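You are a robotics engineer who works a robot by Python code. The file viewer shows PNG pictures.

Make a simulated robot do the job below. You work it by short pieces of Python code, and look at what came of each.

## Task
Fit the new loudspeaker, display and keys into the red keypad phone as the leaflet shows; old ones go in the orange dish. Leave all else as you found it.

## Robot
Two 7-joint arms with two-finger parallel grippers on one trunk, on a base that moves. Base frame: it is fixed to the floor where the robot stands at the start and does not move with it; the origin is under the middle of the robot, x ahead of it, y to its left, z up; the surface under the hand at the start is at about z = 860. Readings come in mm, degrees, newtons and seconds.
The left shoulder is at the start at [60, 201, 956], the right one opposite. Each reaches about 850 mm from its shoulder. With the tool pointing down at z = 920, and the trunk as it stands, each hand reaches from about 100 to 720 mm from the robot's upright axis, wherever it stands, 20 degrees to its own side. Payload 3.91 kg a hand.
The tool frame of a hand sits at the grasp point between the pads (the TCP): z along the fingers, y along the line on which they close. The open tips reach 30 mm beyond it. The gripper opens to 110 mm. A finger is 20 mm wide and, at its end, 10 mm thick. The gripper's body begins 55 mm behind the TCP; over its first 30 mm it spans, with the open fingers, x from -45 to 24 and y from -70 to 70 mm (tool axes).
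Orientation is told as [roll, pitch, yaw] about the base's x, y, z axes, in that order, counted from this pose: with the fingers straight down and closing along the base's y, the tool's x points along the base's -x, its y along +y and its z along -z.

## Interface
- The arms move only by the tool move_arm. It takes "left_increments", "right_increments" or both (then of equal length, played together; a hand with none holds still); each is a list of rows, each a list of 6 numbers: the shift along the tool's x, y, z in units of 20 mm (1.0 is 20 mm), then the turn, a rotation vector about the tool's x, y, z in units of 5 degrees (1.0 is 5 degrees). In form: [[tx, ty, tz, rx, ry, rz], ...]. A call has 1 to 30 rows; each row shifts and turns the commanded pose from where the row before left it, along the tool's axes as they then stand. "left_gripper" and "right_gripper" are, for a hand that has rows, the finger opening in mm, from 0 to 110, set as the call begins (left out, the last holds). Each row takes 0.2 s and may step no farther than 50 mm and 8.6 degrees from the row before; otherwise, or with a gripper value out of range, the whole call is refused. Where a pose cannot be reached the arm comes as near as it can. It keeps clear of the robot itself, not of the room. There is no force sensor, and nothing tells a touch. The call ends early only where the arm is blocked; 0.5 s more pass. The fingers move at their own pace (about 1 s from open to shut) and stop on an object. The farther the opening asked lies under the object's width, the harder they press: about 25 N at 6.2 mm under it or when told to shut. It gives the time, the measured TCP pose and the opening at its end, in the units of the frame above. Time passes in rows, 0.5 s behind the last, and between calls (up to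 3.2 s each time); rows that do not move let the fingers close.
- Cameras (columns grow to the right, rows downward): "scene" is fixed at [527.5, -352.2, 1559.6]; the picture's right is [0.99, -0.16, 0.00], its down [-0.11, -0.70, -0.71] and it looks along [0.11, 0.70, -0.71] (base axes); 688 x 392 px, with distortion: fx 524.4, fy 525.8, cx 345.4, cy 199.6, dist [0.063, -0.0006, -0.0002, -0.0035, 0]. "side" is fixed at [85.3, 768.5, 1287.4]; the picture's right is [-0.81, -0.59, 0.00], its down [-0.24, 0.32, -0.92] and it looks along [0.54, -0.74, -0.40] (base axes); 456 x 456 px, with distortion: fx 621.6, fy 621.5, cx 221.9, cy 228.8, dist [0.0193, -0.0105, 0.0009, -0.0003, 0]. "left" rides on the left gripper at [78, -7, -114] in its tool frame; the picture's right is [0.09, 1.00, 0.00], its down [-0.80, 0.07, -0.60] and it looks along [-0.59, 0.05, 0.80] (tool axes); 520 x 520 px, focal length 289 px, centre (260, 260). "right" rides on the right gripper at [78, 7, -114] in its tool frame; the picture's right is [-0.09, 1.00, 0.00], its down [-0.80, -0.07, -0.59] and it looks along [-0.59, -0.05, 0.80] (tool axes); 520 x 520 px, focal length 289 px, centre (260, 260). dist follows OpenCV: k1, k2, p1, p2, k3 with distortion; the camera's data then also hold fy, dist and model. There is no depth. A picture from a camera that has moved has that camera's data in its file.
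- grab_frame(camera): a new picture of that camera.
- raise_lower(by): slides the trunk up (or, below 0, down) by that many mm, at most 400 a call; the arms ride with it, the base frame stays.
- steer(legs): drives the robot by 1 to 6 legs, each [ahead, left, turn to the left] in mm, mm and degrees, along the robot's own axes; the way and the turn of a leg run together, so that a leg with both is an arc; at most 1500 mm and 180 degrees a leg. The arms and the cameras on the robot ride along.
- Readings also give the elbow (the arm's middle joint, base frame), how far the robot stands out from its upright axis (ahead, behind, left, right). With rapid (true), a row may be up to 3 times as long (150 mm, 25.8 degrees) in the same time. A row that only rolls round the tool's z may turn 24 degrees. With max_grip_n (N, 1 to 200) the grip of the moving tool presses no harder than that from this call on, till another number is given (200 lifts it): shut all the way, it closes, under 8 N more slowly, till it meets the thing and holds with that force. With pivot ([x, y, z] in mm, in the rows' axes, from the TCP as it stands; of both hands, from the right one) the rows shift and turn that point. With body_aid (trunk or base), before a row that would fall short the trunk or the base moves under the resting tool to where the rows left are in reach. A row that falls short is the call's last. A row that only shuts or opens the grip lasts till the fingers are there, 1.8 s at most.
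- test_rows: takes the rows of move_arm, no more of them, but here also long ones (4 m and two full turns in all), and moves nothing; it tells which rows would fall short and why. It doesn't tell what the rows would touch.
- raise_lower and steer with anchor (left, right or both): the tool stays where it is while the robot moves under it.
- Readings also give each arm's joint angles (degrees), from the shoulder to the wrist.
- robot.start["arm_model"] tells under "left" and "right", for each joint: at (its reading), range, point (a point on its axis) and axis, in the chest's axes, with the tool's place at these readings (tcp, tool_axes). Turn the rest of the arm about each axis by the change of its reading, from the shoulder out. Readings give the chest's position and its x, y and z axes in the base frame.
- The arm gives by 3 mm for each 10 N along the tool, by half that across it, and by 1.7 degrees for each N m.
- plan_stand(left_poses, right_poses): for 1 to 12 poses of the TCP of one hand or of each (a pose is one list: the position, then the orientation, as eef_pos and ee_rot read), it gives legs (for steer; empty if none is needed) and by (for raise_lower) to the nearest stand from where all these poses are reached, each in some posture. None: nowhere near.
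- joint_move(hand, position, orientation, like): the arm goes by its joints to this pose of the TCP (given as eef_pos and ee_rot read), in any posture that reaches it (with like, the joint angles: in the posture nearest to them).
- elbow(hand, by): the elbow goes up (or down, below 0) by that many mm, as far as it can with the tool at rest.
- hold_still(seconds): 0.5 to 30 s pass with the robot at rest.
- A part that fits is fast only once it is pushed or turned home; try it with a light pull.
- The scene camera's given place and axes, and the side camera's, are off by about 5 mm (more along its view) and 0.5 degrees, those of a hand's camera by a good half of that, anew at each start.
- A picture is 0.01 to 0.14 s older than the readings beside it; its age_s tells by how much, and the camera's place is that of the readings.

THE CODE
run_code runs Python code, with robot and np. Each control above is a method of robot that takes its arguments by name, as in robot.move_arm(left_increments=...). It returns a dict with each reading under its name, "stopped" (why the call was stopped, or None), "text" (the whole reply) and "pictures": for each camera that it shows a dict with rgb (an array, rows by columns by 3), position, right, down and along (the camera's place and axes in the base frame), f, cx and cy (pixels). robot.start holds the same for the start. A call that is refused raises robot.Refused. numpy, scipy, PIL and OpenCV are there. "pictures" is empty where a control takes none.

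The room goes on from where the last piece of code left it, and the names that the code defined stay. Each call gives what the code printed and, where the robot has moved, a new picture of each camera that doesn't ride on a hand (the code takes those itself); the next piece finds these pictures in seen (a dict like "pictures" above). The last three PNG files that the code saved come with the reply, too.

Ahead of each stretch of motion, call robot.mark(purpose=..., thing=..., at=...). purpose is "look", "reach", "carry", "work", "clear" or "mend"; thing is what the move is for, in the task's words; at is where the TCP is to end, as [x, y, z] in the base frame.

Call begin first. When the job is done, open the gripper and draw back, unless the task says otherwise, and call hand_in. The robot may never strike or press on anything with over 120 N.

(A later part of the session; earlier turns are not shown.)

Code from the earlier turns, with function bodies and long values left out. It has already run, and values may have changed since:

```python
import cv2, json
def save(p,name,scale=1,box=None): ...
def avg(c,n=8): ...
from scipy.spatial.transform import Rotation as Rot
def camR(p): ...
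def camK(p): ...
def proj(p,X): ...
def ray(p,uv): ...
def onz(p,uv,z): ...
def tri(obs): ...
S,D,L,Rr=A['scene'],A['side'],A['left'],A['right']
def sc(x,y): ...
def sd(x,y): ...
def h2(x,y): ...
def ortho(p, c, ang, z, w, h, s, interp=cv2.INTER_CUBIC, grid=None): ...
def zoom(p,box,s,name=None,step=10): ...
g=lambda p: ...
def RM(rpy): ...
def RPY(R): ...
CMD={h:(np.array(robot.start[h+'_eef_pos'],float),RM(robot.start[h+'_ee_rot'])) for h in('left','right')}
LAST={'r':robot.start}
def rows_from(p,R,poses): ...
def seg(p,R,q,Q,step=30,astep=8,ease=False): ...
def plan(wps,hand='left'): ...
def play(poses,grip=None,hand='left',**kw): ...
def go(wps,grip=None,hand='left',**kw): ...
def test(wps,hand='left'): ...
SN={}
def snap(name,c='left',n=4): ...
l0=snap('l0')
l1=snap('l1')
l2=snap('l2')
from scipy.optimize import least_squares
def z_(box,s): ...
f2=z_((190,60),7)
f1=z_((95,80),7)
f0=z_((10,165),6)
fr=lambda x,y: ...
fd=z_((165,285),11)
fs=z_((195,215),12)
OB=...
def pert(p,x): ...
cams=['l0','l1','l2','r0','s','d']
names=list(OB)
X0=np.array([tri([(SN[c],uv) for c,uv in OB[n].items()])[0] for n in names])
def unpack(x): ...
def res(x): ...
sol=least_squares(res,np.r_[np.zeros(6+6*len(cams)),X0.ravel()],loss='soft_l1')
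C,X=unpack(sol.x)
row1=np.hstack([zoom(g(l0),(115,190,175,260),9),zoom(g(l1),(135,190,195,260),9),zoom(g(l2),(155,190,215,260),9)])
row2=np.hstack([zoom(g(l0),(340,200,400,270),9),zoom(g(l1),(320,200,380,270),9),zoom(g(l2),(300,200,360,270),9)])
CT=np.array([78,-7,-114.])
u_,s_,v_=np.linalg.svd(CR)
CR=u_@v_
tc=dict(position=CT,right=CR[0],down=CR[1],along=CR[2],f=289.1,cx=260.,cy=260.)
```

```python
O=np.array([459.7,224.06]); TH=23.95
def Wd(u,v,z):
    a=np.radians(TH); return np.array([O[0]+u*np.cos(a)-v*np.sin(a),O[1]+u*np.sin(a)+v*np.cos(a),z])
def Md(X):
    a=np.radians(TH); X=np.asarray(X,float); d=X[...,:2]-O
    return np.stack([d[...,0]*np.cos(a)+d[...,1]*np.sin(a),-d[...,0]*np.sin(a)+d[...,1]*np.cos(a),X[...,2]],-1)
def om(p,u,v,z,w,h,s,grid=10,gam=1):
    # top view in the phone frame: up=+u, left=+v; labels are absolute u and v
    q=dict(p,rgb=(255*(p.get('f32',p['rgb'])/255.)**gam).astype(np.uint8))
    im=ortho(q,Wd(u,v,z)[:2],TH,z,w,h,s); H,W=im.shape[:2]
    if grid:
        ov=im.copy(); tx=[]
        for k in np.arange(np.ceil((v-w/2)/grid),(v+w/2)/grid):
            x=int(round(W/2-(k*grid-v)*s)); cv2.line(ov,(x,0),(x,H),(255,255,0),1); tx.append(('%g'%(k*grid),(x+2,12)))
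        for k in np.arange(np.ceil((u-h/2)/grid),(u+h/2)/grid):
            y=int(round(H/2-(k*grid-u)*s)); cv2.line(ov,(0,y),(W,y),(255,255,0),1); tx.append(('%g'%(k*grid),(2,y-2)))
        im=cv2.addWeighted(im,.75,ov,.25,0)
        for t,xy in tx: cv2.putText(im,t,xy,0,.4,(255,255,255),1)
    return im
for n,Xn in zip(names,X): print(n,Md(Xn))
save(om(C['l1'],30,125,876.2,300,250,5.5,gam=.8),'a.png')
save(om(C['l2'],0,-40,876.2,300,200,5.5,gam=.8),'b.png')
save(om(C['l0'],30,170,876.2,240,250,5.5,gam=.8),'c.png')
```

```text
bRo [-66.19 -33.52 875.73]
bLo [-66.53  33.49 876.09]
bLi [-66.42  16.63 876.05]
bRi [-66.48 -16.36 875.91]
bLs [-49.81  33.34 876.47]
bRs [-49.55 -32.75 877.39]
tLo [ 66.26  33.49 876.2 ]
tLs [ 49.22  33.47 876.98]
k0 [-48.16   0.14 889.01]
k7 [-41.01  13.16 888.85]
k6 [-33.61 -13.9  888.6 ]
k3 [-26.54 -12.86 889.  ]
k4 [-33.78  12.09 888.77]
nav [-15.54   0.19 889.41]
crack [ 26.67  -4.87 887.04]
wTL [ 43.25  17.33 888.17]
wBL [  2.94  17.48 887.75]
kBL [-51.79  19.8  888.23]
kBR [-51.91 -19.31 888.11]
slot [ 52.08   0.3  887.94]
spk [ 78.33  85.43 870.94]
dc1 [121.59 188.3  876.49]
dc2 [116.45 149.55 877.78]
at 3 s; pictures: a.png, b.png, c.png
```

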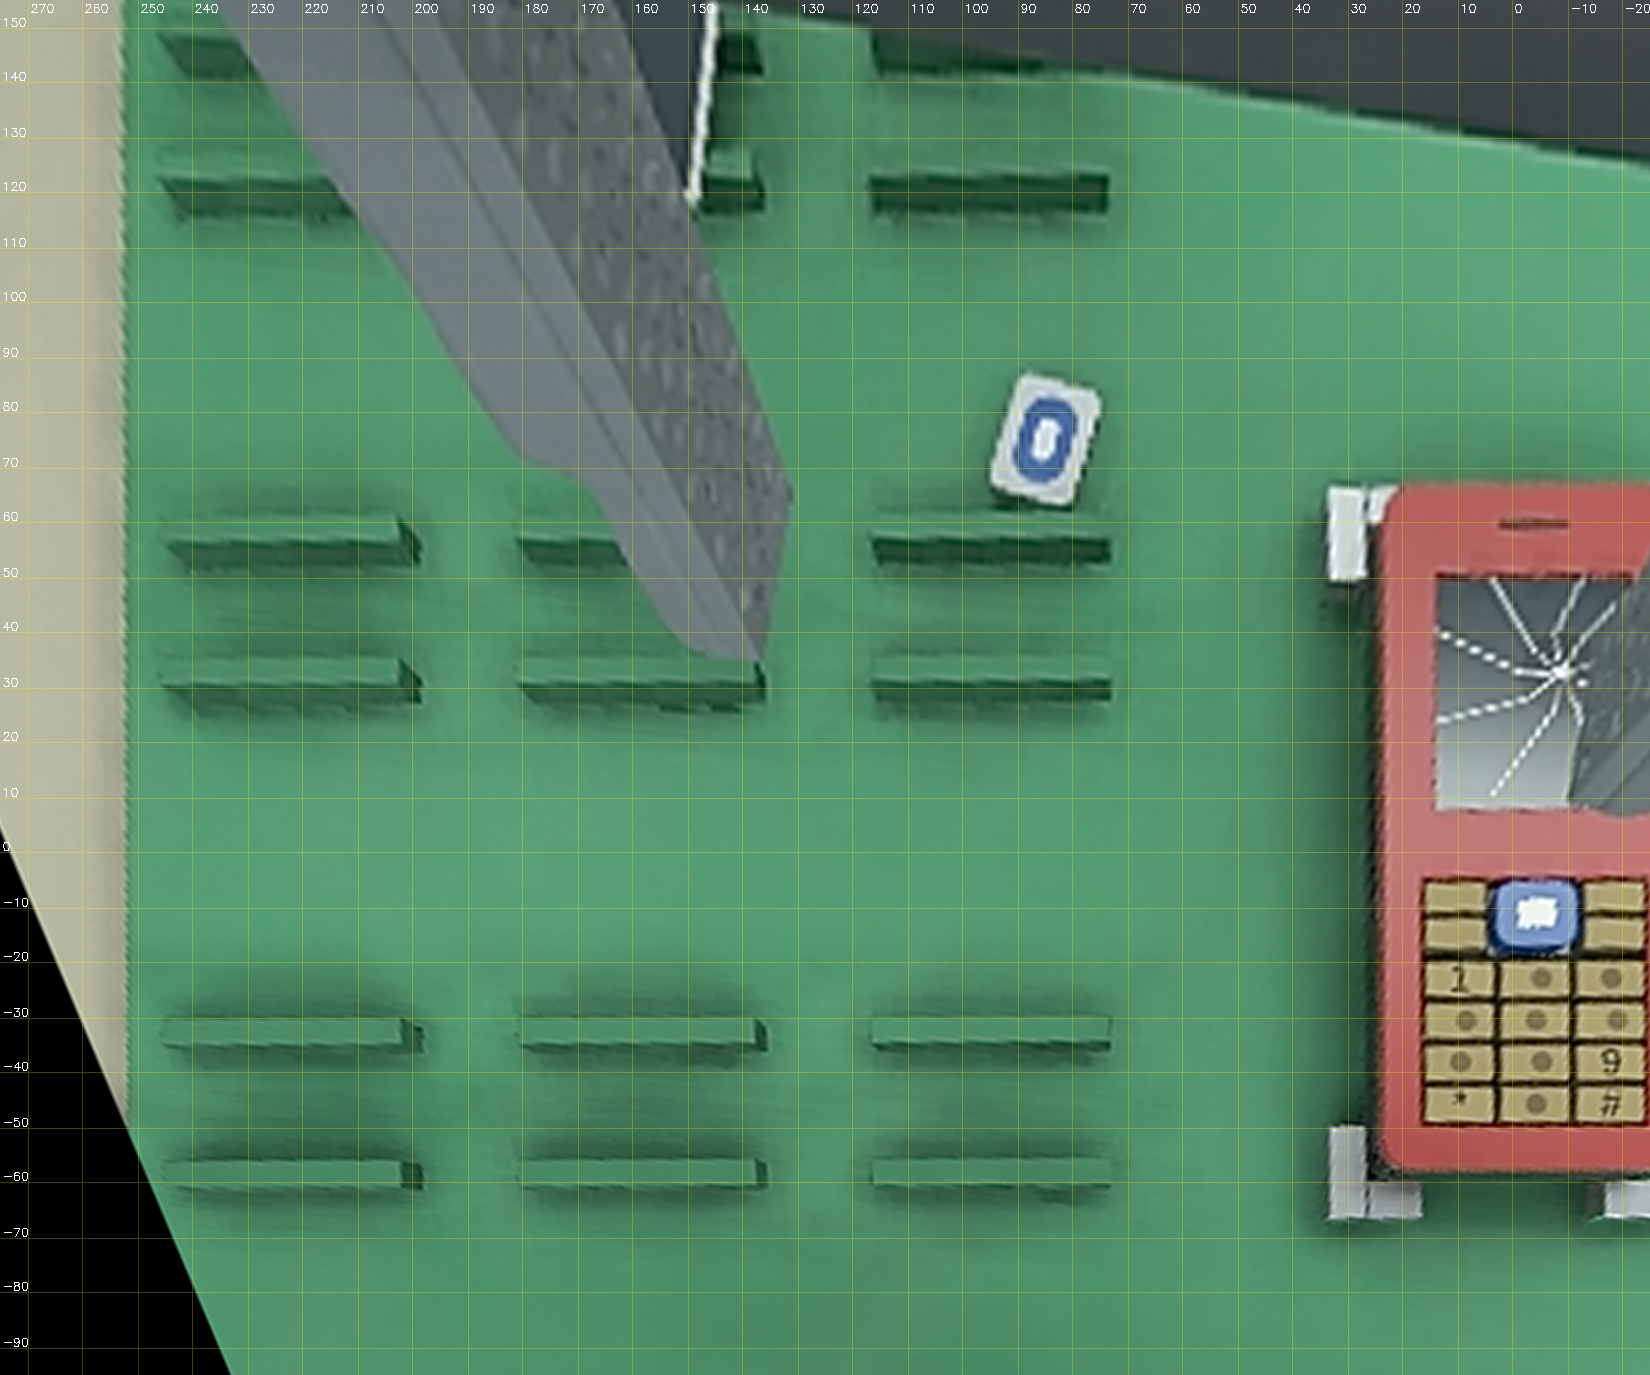

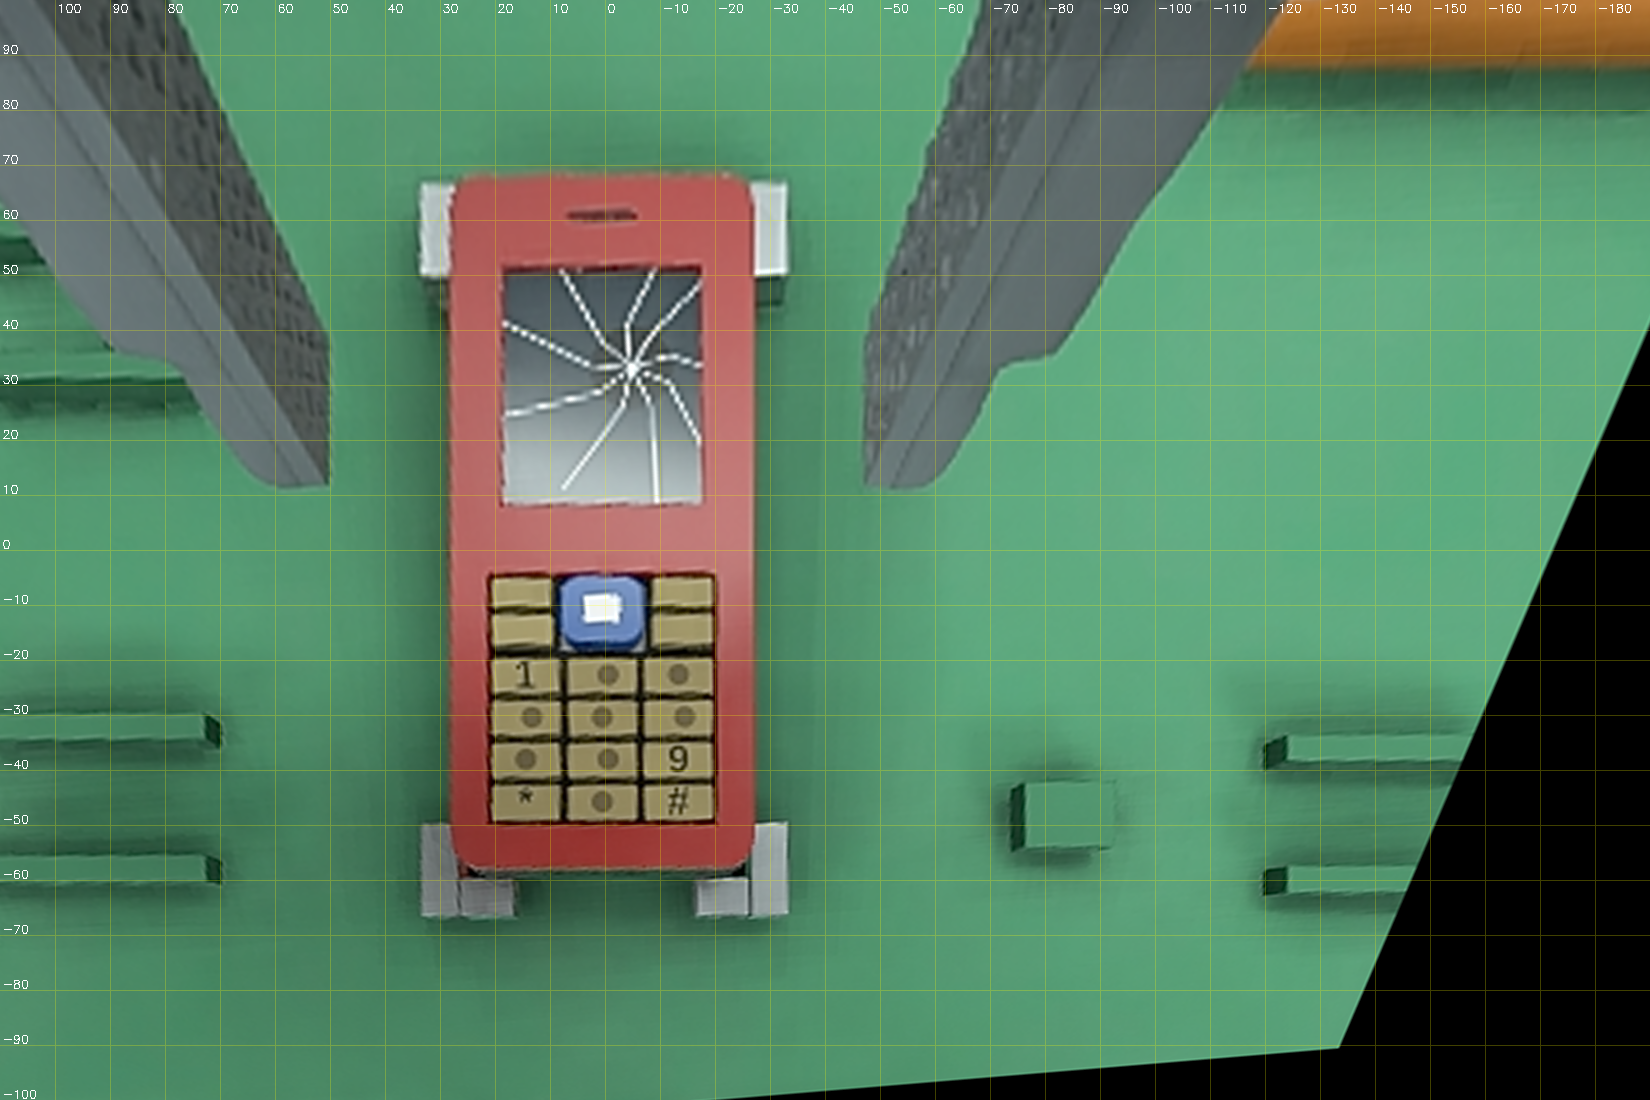

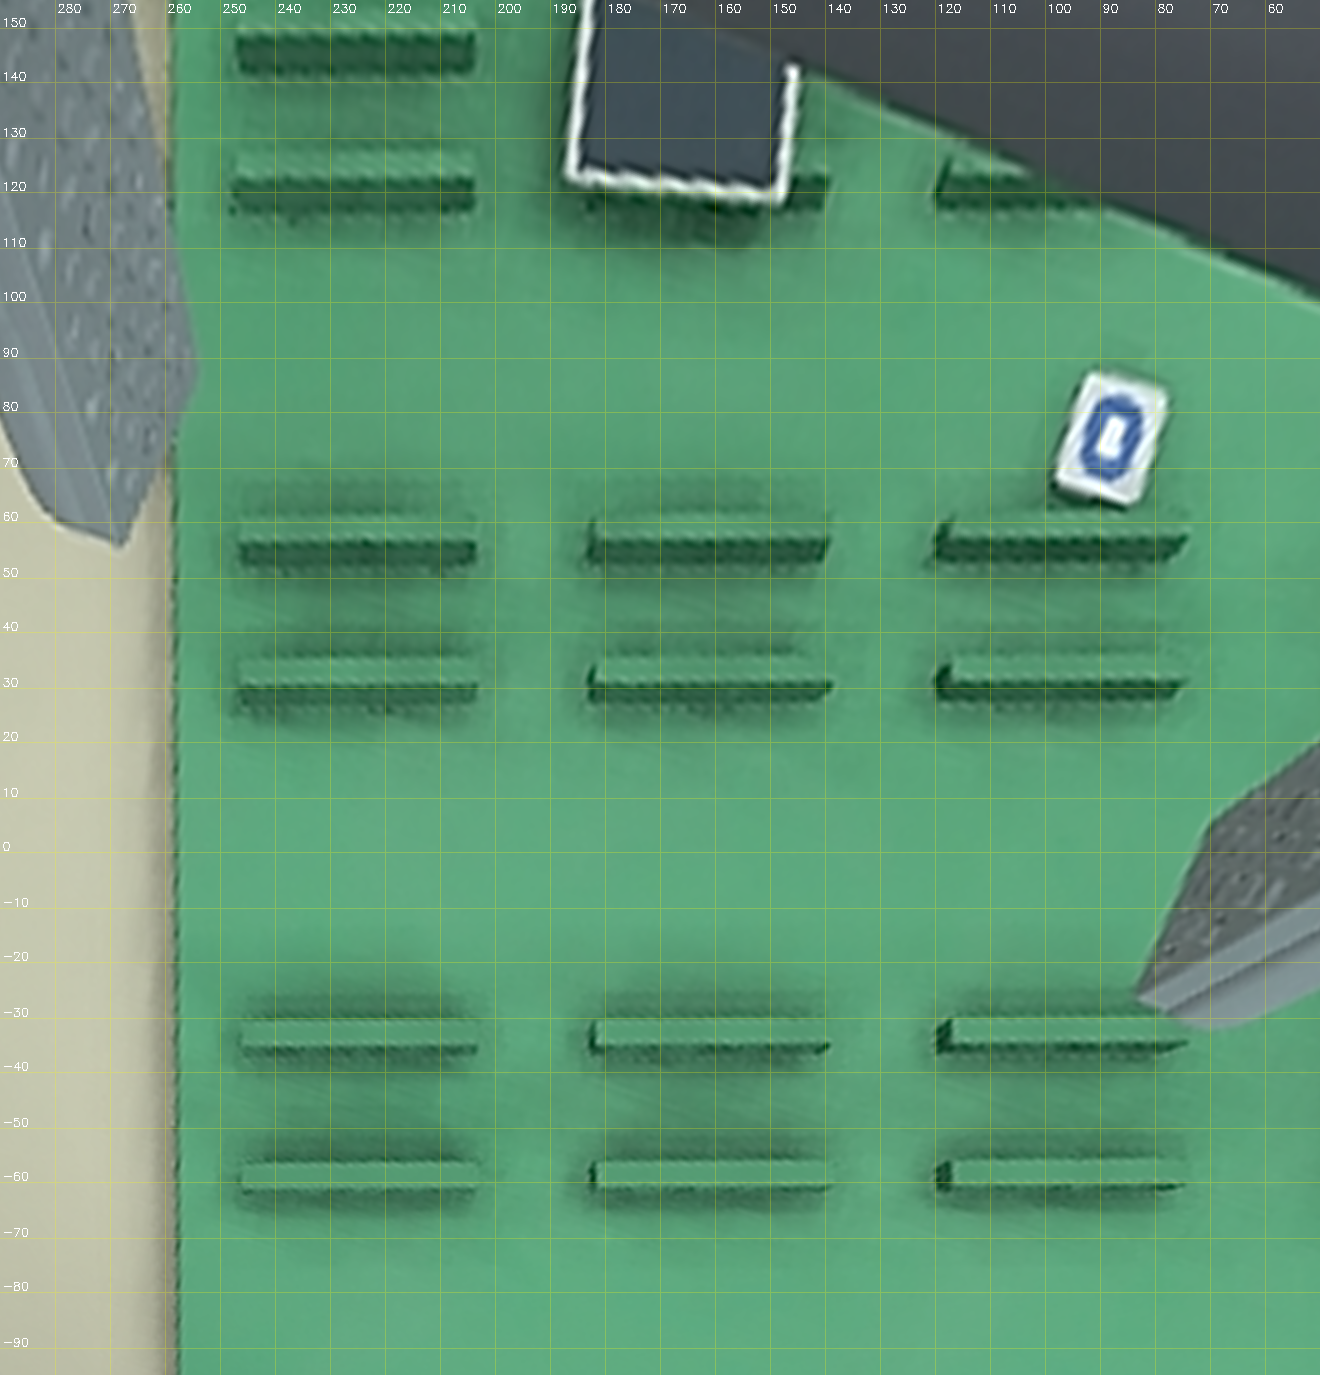

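```python
from scipy.ndimage import map_coordinates, gaussian_filter
a_=np.radians(TH); RW=np.array([[np.cos(a_),-np.sin(a_),0],[np.sin(a_),np.cos(a_),0],[0,0,1]]); OW=np.array([O[0],O[1],0])
def W(X): return np.asarray(X,float)@RW.T+OW
def samp(img,P): return np.stack([map_coordinates(img[...,k],[P[...,1],P[...,0]],order=1,mode='nearest') for k in range(3)],-1)
def find_edge(p,a,b,w=2.5,gap=3.,trim=1.5,mask=None,thr=6,pol=None):
    # a,b: pixel ends. returns edge points, strength, colours on both sides
    d=b-a; Ln=np.linalg.norm(d)
    if Ln<2*trim+1.5 or Ln>3000: return []
    d=d/Ln; n=np.array([-d[1],d[0]]); k=max(1,int((Ln-2*trim)/gap)); ts=trim+(np.arange(k)+.5)*(Ln-2*trim)/k
    c=a+ts[:,None]*d; H,Wd_=p['rgb'].shape[:2]
    ok=(c[:,0]>4)&(c[:,0]<Wd_-5)&(c[:,1]>4)&(c[:,1]<H-5)
    if mask is not None: ok[ok]&=mask[np.round(c[ok,1]).astype(int),np.round(c[ok,0]).astype(int)]==0
    c=c[ok]
    if not len(c): return []
    if 'sm' not in p: p['sm']=gaussian_filter(p['f32'],(.6,.6,0))
    ss=np.arange(-w-2,w+2.01,.25); al=np.linspace(-1,1,3)*min(1.,(Ln-2*trim)/k/3)
    prof=samp(p['sm'],c[:,None,None]+ss[None,:,None,None]*n+al[None,None,:,None]*d).mean(2)
    gv=prof[:,4:]-prof[:,:-4]; G=np.linalg.norm(gv,axis=-1) if pol is None else gv@np.asarray(pol,float); s2=ss[2:-2]; out=[]
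    for i in range(len(c)):
        Gi=G[i]; j=np.argmax(Gi*(abs(s2)<=w))
        if Gi[j]<thr or j<2 or j>len(s2)-3 or Gi[j]<max(Gi[j-1],Gi[j+1]): continue
        den=Gi[j-2]-2*Gi[j]+Gi[j+2]; o=.5*(Gi[j-2]-Gi[j+2])/den*.5 if den<0 else 0
        out.append((c[i]+(s2[j]+o)*n,Gi[j],prof[i,max(0,j+2-6)],prof[i,min(len(ss)-1,j+2+6)]))
    return out
MP=dict(A=66.4,B=33.4,bl=17.,bt=6.7,hr=875.8,hm=867.7,rw=5.,rl=44.,sp=25.6,u0=-45.3,u1=46.3,u2=138.5,v0=95.,v1=159.5,v2=224.,ur=-48.,spr=24.,vr0=-146.,vr1=-214.,ub=-48.,vb=-84.5,bw=12.,bh=16.,hk=875.8,eb=0.)
HB=876.2
def boxes(m):
    B={}
    for i in range(3):
        for j in range(3):
            for s in(-1,1):
                uc=m['u%d'%i]+s*m['sp']/2; vc=m['v%d'%j]; B['r%d%d%+d'%(i,j,s)]=(uc-m['rw']/2,uc+m['rw']/2,vc-m['rl']/2,vc+m['rl']/2,m['hm'],m['hr'])
    for j in range(2):
        for s in(-1,1):
            uc=m['ur']+s*m['spr']/2; vc=m['vr%d'%j]; B['rR%d%+d'%(j,s)]=(uc-m['rw']/2,uc+m['rw']/2,vc-m['rl']/2,vc+m['rl']/2,m['hm'],m['hr'])
    B['rK']=(m['ub']-m['bw']/2,m['ub']+m['bw']/2,m['vb']-m['bh']/2,m['vb']+m['bh']/2,m['hm'],m['hk'])
    return B
def model_edges(m):
    # name -> (A,B,outward normal in the plane, kind)
    E={}
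    for n,(u0,u1,v0,v1,z0,z1) in boxes(m).items():
        E[n+'a']=((u0,v0,z1),(u0,v1,z1),(-1,0),'r'); E[n+'b']=((u1,v0,z1),(u1,v1,z1),(1,0),'r')
        E[n+'c']=((u0,v0,z1),(u1,v0,z1),(0,-1),'r'); E[n+'d']=((u0,v1,z1),(u1,v1,z1),(0,1),'r')
    A_,B_,l,t,e=m['A'],m['B'],m['bl'],m['bt'],m['eb']
    for su in(-1,1):
        for sv in(-1,1):
            n='b%+d%+d'%(su,sv); f=lambda u,v:(su*u,sv*v,HB)
            E[n+'a']=(f(A_+e,B_),f(A_+e,B_-l),(su,0),'b'); E[n+'b']=(f(A_,B_+e),f(A_-l,B_+e),(0,sv),'b')
            E[n+'c']=(f(A_-l-e,B_),f(A_-l-e,B_-t),(-su,0),'b'); E[n+'d']=(f(A_,B_-l-e),f(A_-t,B_-l-e),(0,-sv),'b')
    return E
FP=dict(dl=1.45,hx=9.8)
def finger_edges(fp,w):
    E={}; hx=fp['hx']
    for s in(-1,1):
        y=s*(w/2+fp['dl'])
        E['t%+d'%s]=((-hx,y,30),(hx,y,30)); E['n%+d'%s]=((hx,y,30),(hx,y,10)); E['f%+d'%s]=((-hx,y,30),(-hx,y,10)); E['e%+d'%s]=((hx,y,30),(hx,y+s*3.5,30))
    return E
HE=sol.x[:6].copy()
def toolcam(he=None): return pert(tc,HE if he is None else he)
def grip_mask(w,extra=None):
    t=toolcam(); m=np.zeros((520,520),np.uint8)
    cv2.fillPoly(m,[np.int32([[0,280],[70,283],[80,290],[380,303],[470,310],[519,315],[519,519],[0,519]])],1)
    for s in(-1,1):
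        for y1,z1 in((13.5,31),(19,7)):
            pts=proj(t,[[x,s*(w/2+y),z] for x in(-11.5,11.5) for y in(0,y1) for z in(z1,-50)])
            cv2.fillConvexPoly(m,cv2.convexHull(np.int32(np.round(pts))),1)
    for (x0,x1,y0,y1,z0,z1) in extra or []:
        pts=proj(t,[[x,y,z] for x in(x0,x1) for y in(y0,y1) for z in(z0,z1)]); cv2.fillConvexPoly(m,cv2.convexHull(np.int32(np.round(pts))),1)
    return cv2.dilate(m,np.ones((5,5),np.uint8))
isgreen=lambda c:(c[1]>1.3*c[0]+3)&(c[1]>1.1*c[2])
isgray=lambda c:(c.max()<1.22*c.min())&(c.min()>55)
def measure(p,cam,w=2.5):
    mask=grip_mask(float(p['gripper_width']),p.get('held')) if p.get('cam')=='left' else None
    obs=[]; cp=Md(cam['position'])
    for n,(A_,B_,nn,kind) in model_edges(MP).items():
        A_,B_=np.array(A_),np.array(B_); P3=W([A_,B_])
        if ((P3-cam['position'])@cam['along']).min()<40: continue
        a,b=proj(cam,P3); mid=(A_+B_)/2; o=proj(cam,W(mid+np.r_[nn,0]*.5))-proj(cam,W(mid))
        d=b-a
        if d[0]*o[1]-d[1]*o[0]<0: a,b=b,a   # normal points outward
        for q,G,ci,co in find_edge(p,a,b,w,mask=mask,pol=(-.5,-.7,-.5) if kind=='r' else (-.8,0,-.6),thr=9 if kind=='r' else 14):
            if kind=='r' and not(isgreen(ci) and co[1]>=co[0] and co[1]>=co[2] and ci[1]>70): continue
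            if kind=='b' and not(isgray(ci)): continue
            obs.append((n,q,min(1.,G/(25 if kind=='r' else 35))))
    return obs
def line_res(cam,P3,Q):
    ab=proj(cam,P3); d=ab[:,1]-ab[:,0]; d/=np.linalg.norm(d,axis=1)[:,None]; e=Q-ab[:,0]
    return d[:,0]*e[:,1]-d[:,1]*e[:,0]
def pack(obs): return [o[0] for o in obs],np.array([o[1] for o in obs]).reshape(-1,2),np.array([o[2] for o in obs])
def draw_obs(p,cam,obs,s=3):
    im=cv2.resize(g(p)['rgb'][:330],None,fx=s,fy=s,interpolation=cv2.INTER_CUBIC); E=model_edges(MP); ns,Q,wt=pack(obs)
    r=line_res(cam,W([E[n][:2] for n in ns]),Q)
    for q,e in zip(Q,r): cv2.circle(im,tuple(np.int32((q+.5)*s)),2,(255,255,0) if abs(e)<.5 else (255,0,0),-1)
    return im
def measure_fingers(p,w=3):
    t=toolcam(); obs=[]
    for n,(A_,B_) in finger_edges(FP,float(p['gripper_width'])).items():
        a,b=proj(t,[A_,B_])
        for q,G,ci,co in find_edge(p,a,b,w,gap=2.5,trim=1.5 if n[0]=='e' else 3,thr=8): obs.append((n,q,min(1,G/25)))
    return obs
for n in('l0','l1','l2'): SN[n]['dx']=sol.x[6+6*cams.index(n):12+6*cams.index(n)].copy()
def camof(p,he=None,dx=None): return pert(pert(p,p['dx'] if dx is None else dx),HE if he is None else he)
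def joint(ns,fn,mk,it=2,verbose=True):
    global HE
    for _ in range(it):
        ob={n:pack(measure(SN[n],camof(SN[n]),2.2 if _==0 else 1.5)) for n in ns}; fo={n:pack(measure_fingers(SN[n],3 if _==0 else 1.5)) for n in fn}
        m0=np.array([MP[k] for k in mk]); nm=len(mk)
        x0=np.r_[HE,FP['dl'],FP['hx'],np.zeros(6),m0,np.concatenate([SN[n]['dx'] for n in ns])]
        def rr(x,parts=False):
            m=dict(MP,**dict(zip(mk,x[14:14+nm]))); E=model_edges(m); he=x[:6]; fp=dict(dl=x[6],hx=x[7]); G=x[8:14]
            r=[he[:3]/3,he[3:]/.3,[(x[7]-9.9)/.3],G[:3]/3,G[3:]/np.array([.1,.1,1]),(x[14:14+nm]-m0)/1.5]; r2=[]
            for i,n in enumerate(ns):
                dx=x[14+nm+6*i:20+nm+6*i]; Rc=camR(SN[n])
                r+=[(dx[:3]-Rc@G[:3])/.8,(dx[3:]-Rc@G[3:])/.13]
                e,Q,wt=ob[n]
                if len(e): r2.append(line_res(camof(SN[n],he,dx),W([E[k][:2] for k in e]),Q)*wt/.3)
            for n in fn:
                e,Q,wt=fo[n]; F=finger_edges(fp,float(SN[n]['gripper_width'])); r2.append(line_res(toolcam(he),np.array([F[k] for k in e]),Q)*wt/.4)
            if parts: return r2
            r2=np.concatenate(r2); r2=np.sign(r2)*np.sqrt(np.log1p(r2**2))
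            return np.concatenate(r+[r2*.7])
        s=least_squares(rr,x0,max_nfev=25); x=s.x
        HE=x[:6].copy(); FP.update(dl=x[6],hx=x[7]); MP.update(dict(zip(mk,x[14:14+nm])))
        for i,n in enumerate(ns): SN[n]['dx']=x[14+nm+6*i:20+nm+6*i].copy()
    sd_=np.sqrt(np.diag(np.linalg.inv(s.jac.T@s.jac)))
    print('HE',HE,'+-',sd_[:6],FP,'G',x[8:14]); print({k:round(float(MP[k]),2) for k in mk})
    print([(len(r),round(float(np.median(abs(r))*.3),2)) for r in rr(x,True)])
MK=[k for k in MP if k not in('hm','bt','eb')]
joint(['l0','l1','l2'],['l0','l1','l2'],MK,3)
def toolpose(p):
    c=camof(p); t=toolcam(); R=camR(c).T@camR(t); return c['position']-R@t['position'],R
for n in('l0','l1','l2'):
    q,R=toolpose(SN[n]); print(n,q,RPY(R),SN[n]['eef_pos'],SN[n]['dx'])
save(draw_obs(l2,camof(l2),measure(l2,camof(l2))),'a.png');save(draw_obs(l1,camof(l1),measure(l1,camof(l1))),'b.png')
```

```text
HE [ 1.69 -1.73  0.85 -0.14 -0.25 -0.42] +- [0.42 0.39 0.69 0.14 0.14 0.09] {'dl': np.float64(1.1113674330336436), 'hx': np.float64(9.9052623147426)} G [ 1.01  0.85  1.27 -0.03 -0.02  0.28]
{'A': 66.39, 'B': 33.29, 'bl': 16.66, 'hr': 874.92, 'rw': 4.65, 'rl': 43.25, 'sp': 26.01, 'u0': -44.43, 'u1': 47.65, 'u2': 139.89, 'v0': 94.91, 'v1': 159.81, 'v2': 224.76, 'ur': -48.02, 'spr': 23.95, 'vr0': -146.5, 'vr1': -214.0, 'ub': -48.08, 'vb': -84.96, 'bw': 11.66, 'bh': 16.27, 'hk': 875.12}
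[(377, 0.05), (451, 0.15), (361, 0.17), (46, 0.09), (44, 0.07), (44, 0.08)]
l0 [ 357.26  386.76 1018.22] [ 0.07  0.06 -0.27] [ 356.6  387.  1016.5] [ 1.12  2.14  0.22 -0.01  0.11 -0.23]
l1 [423.31 279.8  993.02] [ 0.04  0.08 13.62] [422.3 280.5 992. ] [ 0.06  1.47 -0.31  0.01  0.18 -0.27]
l2 [457.42 222.3  955.83] [ 0.15  0.2  23.6 ] [457.2 222.  955. ] [ 0.61  1.66 -0.87 -0.02  0.08 -0.28]
at 3 s; pictures: a.png, b.png
```

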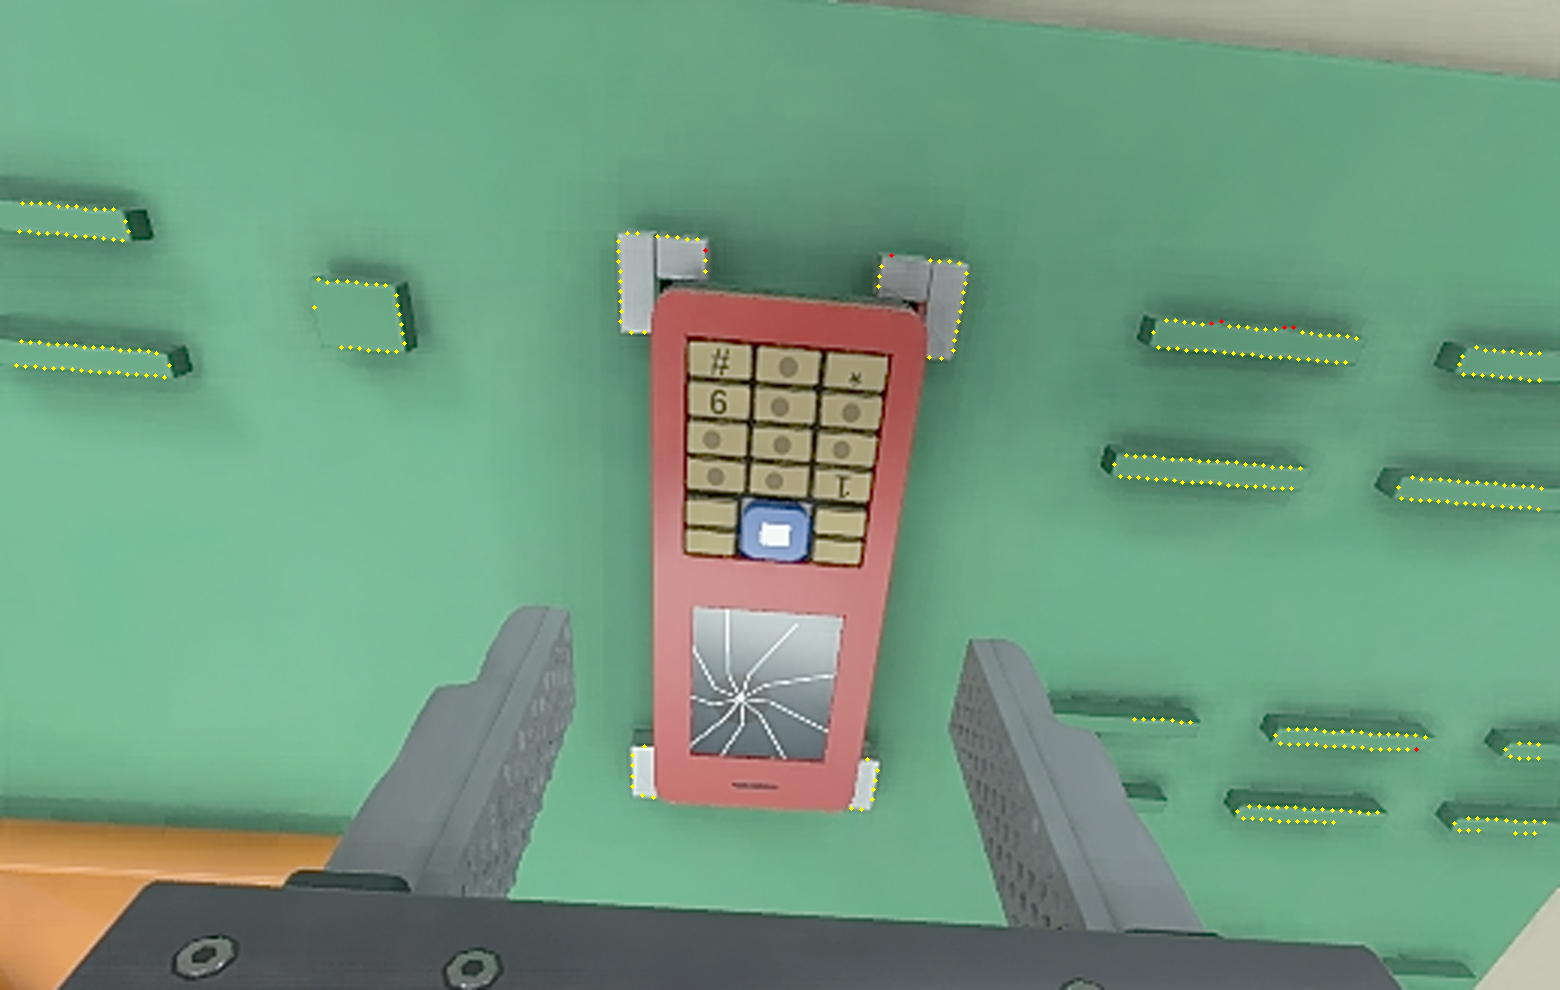

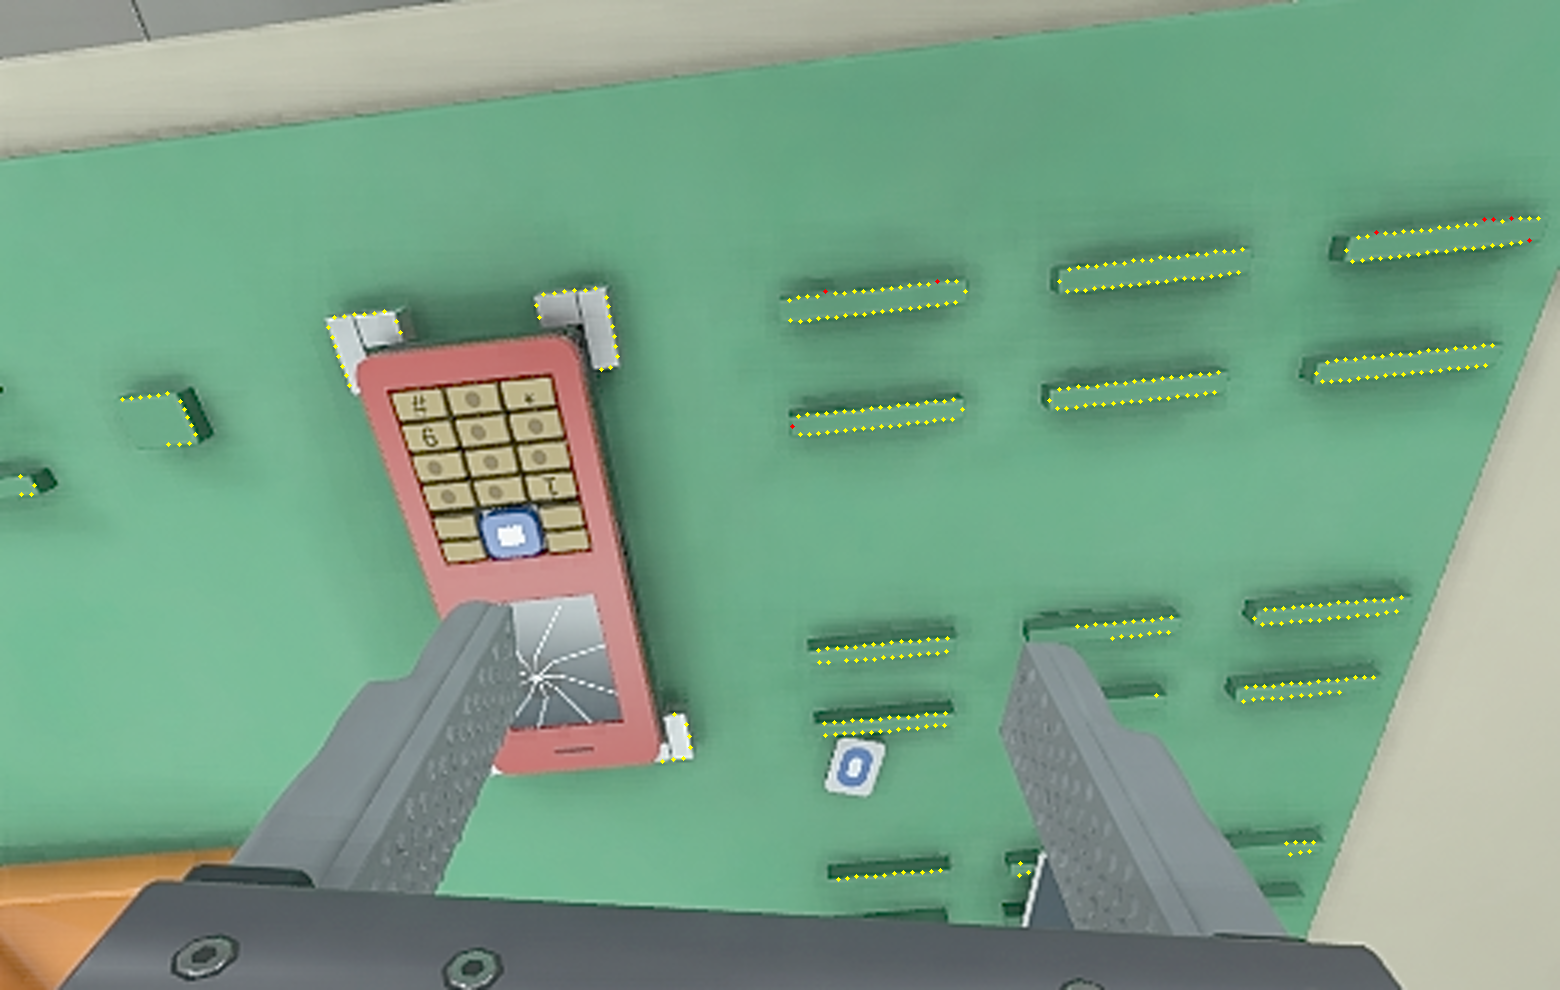

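```python
def cam_(p): return camof(p) if p['cam']=='left' else pert(p,p['dx'])
GOFF=np.array([1.0,.85,1.27,-.03,-.02,.28])
def locate(p,ws=(5,3,2,1.5),sp=1.5,sa=.15,verbose=True):
    Rc=camR(p); prior=np.r_[Rc@GOFF[:3],Rc@GOFF[3:]] if p['cam']=='left' else p['dx'].copy()
    if 'dx' not in p: p['dx']=prior.copy()
    E=model_edges(MP)
    for w in ws:
        e,Q,wt=pack(measure(p,cam_(p),w)); P3=W([E[k][:2] for k in e]) if len(e) else None
        def rr(dx):
            r=[(dx[:3]-prior[:3])/sp,(dx[3:]-prior[3:])/sa]
            if len(e):
                q=line_res(cam_(dict(p,dx=dx)),P3,Q)*wt/(.3*max(1,w/2)); r.append(.7*np.sign(q)*np.sqrt(np.log1p(q*q)))
            return np.concatenate(r)
        s=least_squares(rr,p['dx']); p['dx']=s.x
    med=np.median(abs(line_res(cam_(p),P3,Q))) if len(e) else -1
    if p['cam']=='left':
        q,R=toolpose(p); p['tool']=(q,R); m=Md(q); e3=RPY(RW.T@R)
        cov=np.linalg.inv(s.jac.T@s.jac); J=np.array([(Md(toolpose(dict(p,dx=p['dx']+d*1e-3))[0])-m)/1e-3 for d in np.eye(6)]).T
        if verbose: print('TCP u,v,z',m,'tip z %.2f'%(m[2]-30),'rpy',e3,'sd',np.sqrt(np.diag(J@cov@J.T)),'n',len(e),'med %.2f'%med,'vs reading',m-Md(p['eef_pos']))
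        return m,e3
    if verbose: print(p['dx'],len(e),med)
d2=SN['d2']; d2['dx']=sol.x[36:42].copy(); locate(d2,(2.5,2,1.5),3,.3)
s2=SN['s1']; s2['dx']=sol.x[30:36].copy(); locate(s2,(2,1.5),3,.3)
DDX=d2['dx'].copy(); SDX=s2['dx'].copy()
def wall(p,v,u0,u1,z0,z1,s=12,gam=.6):
    uu,zz=np.meshgrid(u1-np.arange(int((u1-u0)*s))/s,z1-np.arange(int((z1-z0)*s))/s)
    m=proj(cam_(p),W(np.dstack([uu,np.full(uu.shape,v),zz]))).astype(np.float32)
    im=cv2.remap((255*(p['f32']/255)**gam).astype(np.uint8),m[...,0],m[...,1],cv2.INTER_CUBIC)
    for z in range(int(np.ceil(z0/2))*2,int(z1)+1,2):
        y=int((z1-z)*s); cv2.putText(im,str(z),(2,y+4),0,.4,(255,255,0),1)
        for x in range(40,im.shape[1],60): cv2.line(im,(x,y),(x+4,y),(255,255,0),1)
    for u in range(int(np.ceil(u0/10))*10,int(u1)+1,10):
        x=int((u1-u)*s); cv2.line(im,(x,0),(x,10),(255,255,0),1); cv2.putText(im,str(u),(x+2,20),0,.4,(255,255,0),1)
    return im
save(np.vstack([wall(d2,26,-70,70,862,896),wall(s2,-26,-70,70,862,896),wall(l1,26,-70,70,862,896)]),'a.png')
save(np.hstack([om(camof(l2),0,0,888.1,80,140,9,5),om(camof(l1),0,0,888.1,80,140,9,5)]),'b.png')
for n in ['k0','k7','k6','k3','k4','nav','crack','slot','wTL','kBL','kBR']: print(n,Md(tri([(camof(SN[c]),uv) for c,uv in OB[n].items() if c[0]=='l'])[0]))
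```

```text
[ 0.15 -2.49  1.74 -0.13 -0.4  -0.13] 228 0.07291622604055528
[-0.19  1.27 -0.34 -0.2   0.1  -0.35] 129 0.12601819652867619
k0 [-48.04  -0.06 888.54]
k7 [-40.82  12.97 888.38]
k6 [-33.46 -14.27 887.74]
k3 [-26.44 -13.14 888.42]
k4 [-33.59  11.89 888.29]
nav [-15.42  -0.09 889.11]
crack [ 27.01  -5.33 886.43]
slot [ 52.29  -0.18 887.46]
wTL [ 43.33  17.02 888.12]
kBL [-51.63  19.73 887.95]
kBR [-51.85 -19.59 887.48]
at 3 s; pictures: a.png, b.png
```

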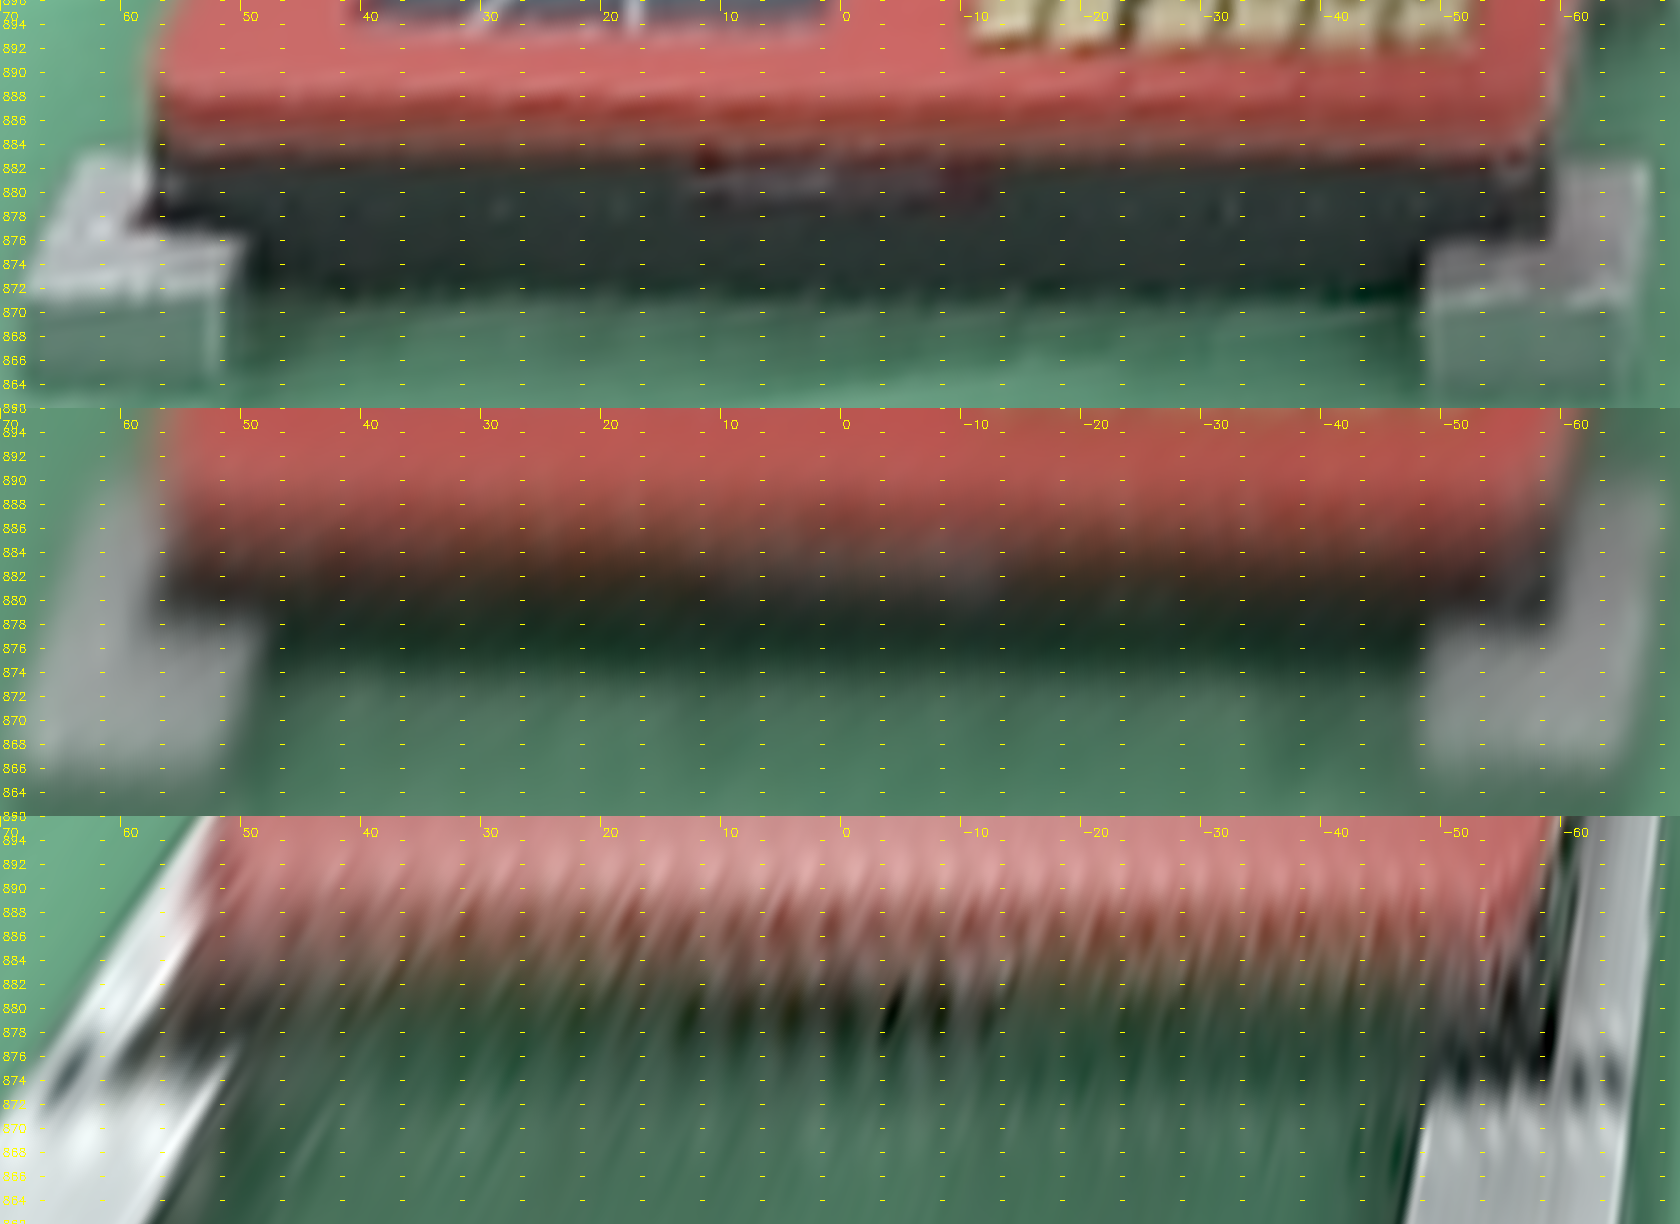

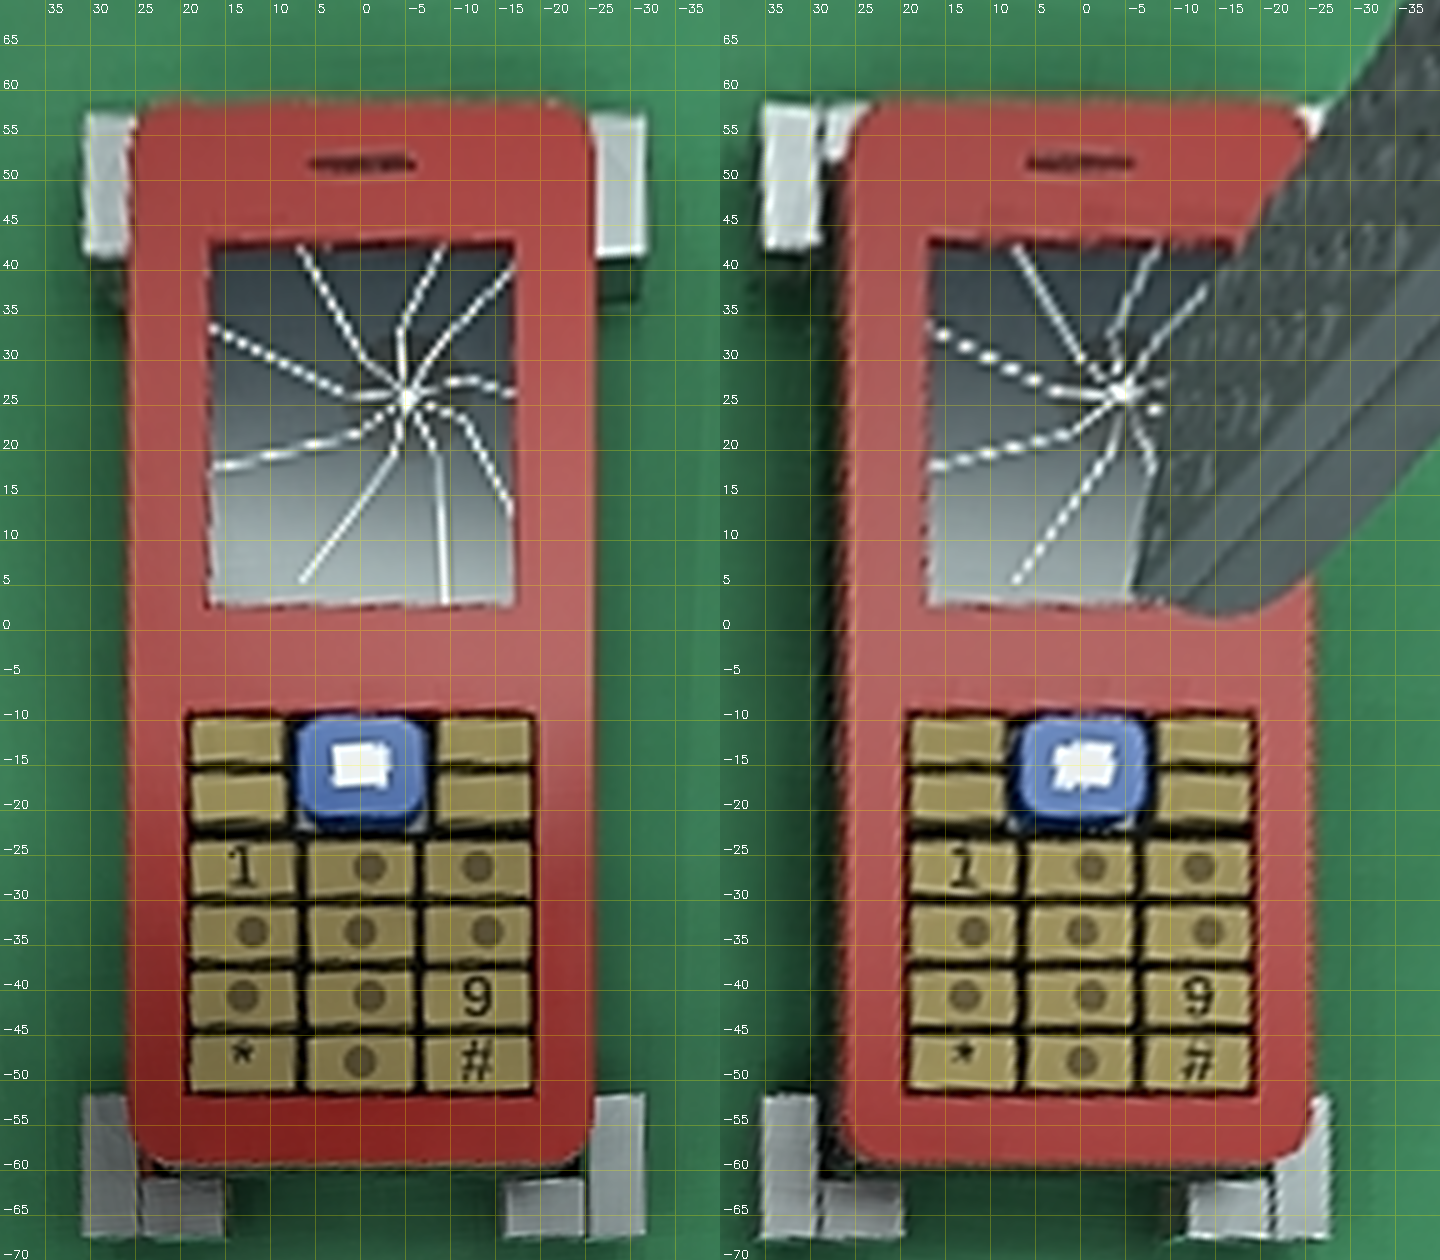

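```python
BIAS=dict(p=np.zeros(3),R=np.eye(3))
def set_bias(p):
    q,R=p['tool']; BIAS['p']=q-CMD['left'][0]; BIAS['R']=R@CMD['left'][1].T
    print('  bias',RW.T@BIAS['p'],Rot.from_matrix(RW.T@BIAS['R']@RW).as_rotvec(degrees=True))
def T(u,v,tip,yaw=0.,step=30,astep=8,ease=False,rp=(0,0)):
    # waypoint: TCP over (u,v) of the phone frame, fingertips at height tip
    return (W([u,v,tip+30])-BIAS['p'],BIAS['R'].T@RW@RM([rp[0],rp[1],yaw]),step,astep,ease)
cnt=[2]
def look(held=None,bias=True,name=None,n=4):
    cnt[0]+=1; name=name or 'l%d'%cnt[0]; p=snap(name,n=n); p['held']=held; p['cmd']=CMD['left']; print(name,end=' '); p['m']=locate(p)
    if bias: set_bias(p)
    return p
def side(name=None):
    p=snap(name or 'd%d'%cnt[0],'side',6); p['dx']=DDX.copy(); return p
def scene(name=None):
    p=snap(name or 's%d'%cnt[0],'scene',6); p['dx']=SDX.copy(); return p
locate(l2); set_bias(l2)
go([T(0,0,895,0,15),T(0,0,883.5,0,8)],grip=62)
p=look(); d=side()
save(om(camof(p),0,0,887.7,100,140,9,5),'a.png'); save(np.vstack([wall(d,43,-70,70,870,910),wall(d,26,-70,70,862,896)]),'b.png')
```

```text
TCP u,v,z [ -2.81  -0.67 955.84] tip z 925.84 rpy [ 0.15  0.19 -0.35] sd [0.11 0.1  0.11] n 360 med 0.17 vs reading [0.31 0.2  0.84]
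  bias [-1.64 -2.22  0.84] [ 0.15  0.19 -0.4 ]
t 4.2 pos [459.1, 225.9, 913.9] rot [-0.2, -0.2, 24.4] w 62.1 err [-1.2  -0.85  1.24]
l3 TCP u,v,z [ -0.23   1.71 914.71] tip z 884.71 rpy [-0.19 -0.13  0.15] sd [0.06 0.06 0.1 ] n 275 med 0.18 vs reading [-0.43 -0.22  0.81]
  bias [-1.87 -0.51  2.05] [-0.04  0.06 -0.25]
at 4 s; pictures: scene, side, a.png, b.png
```

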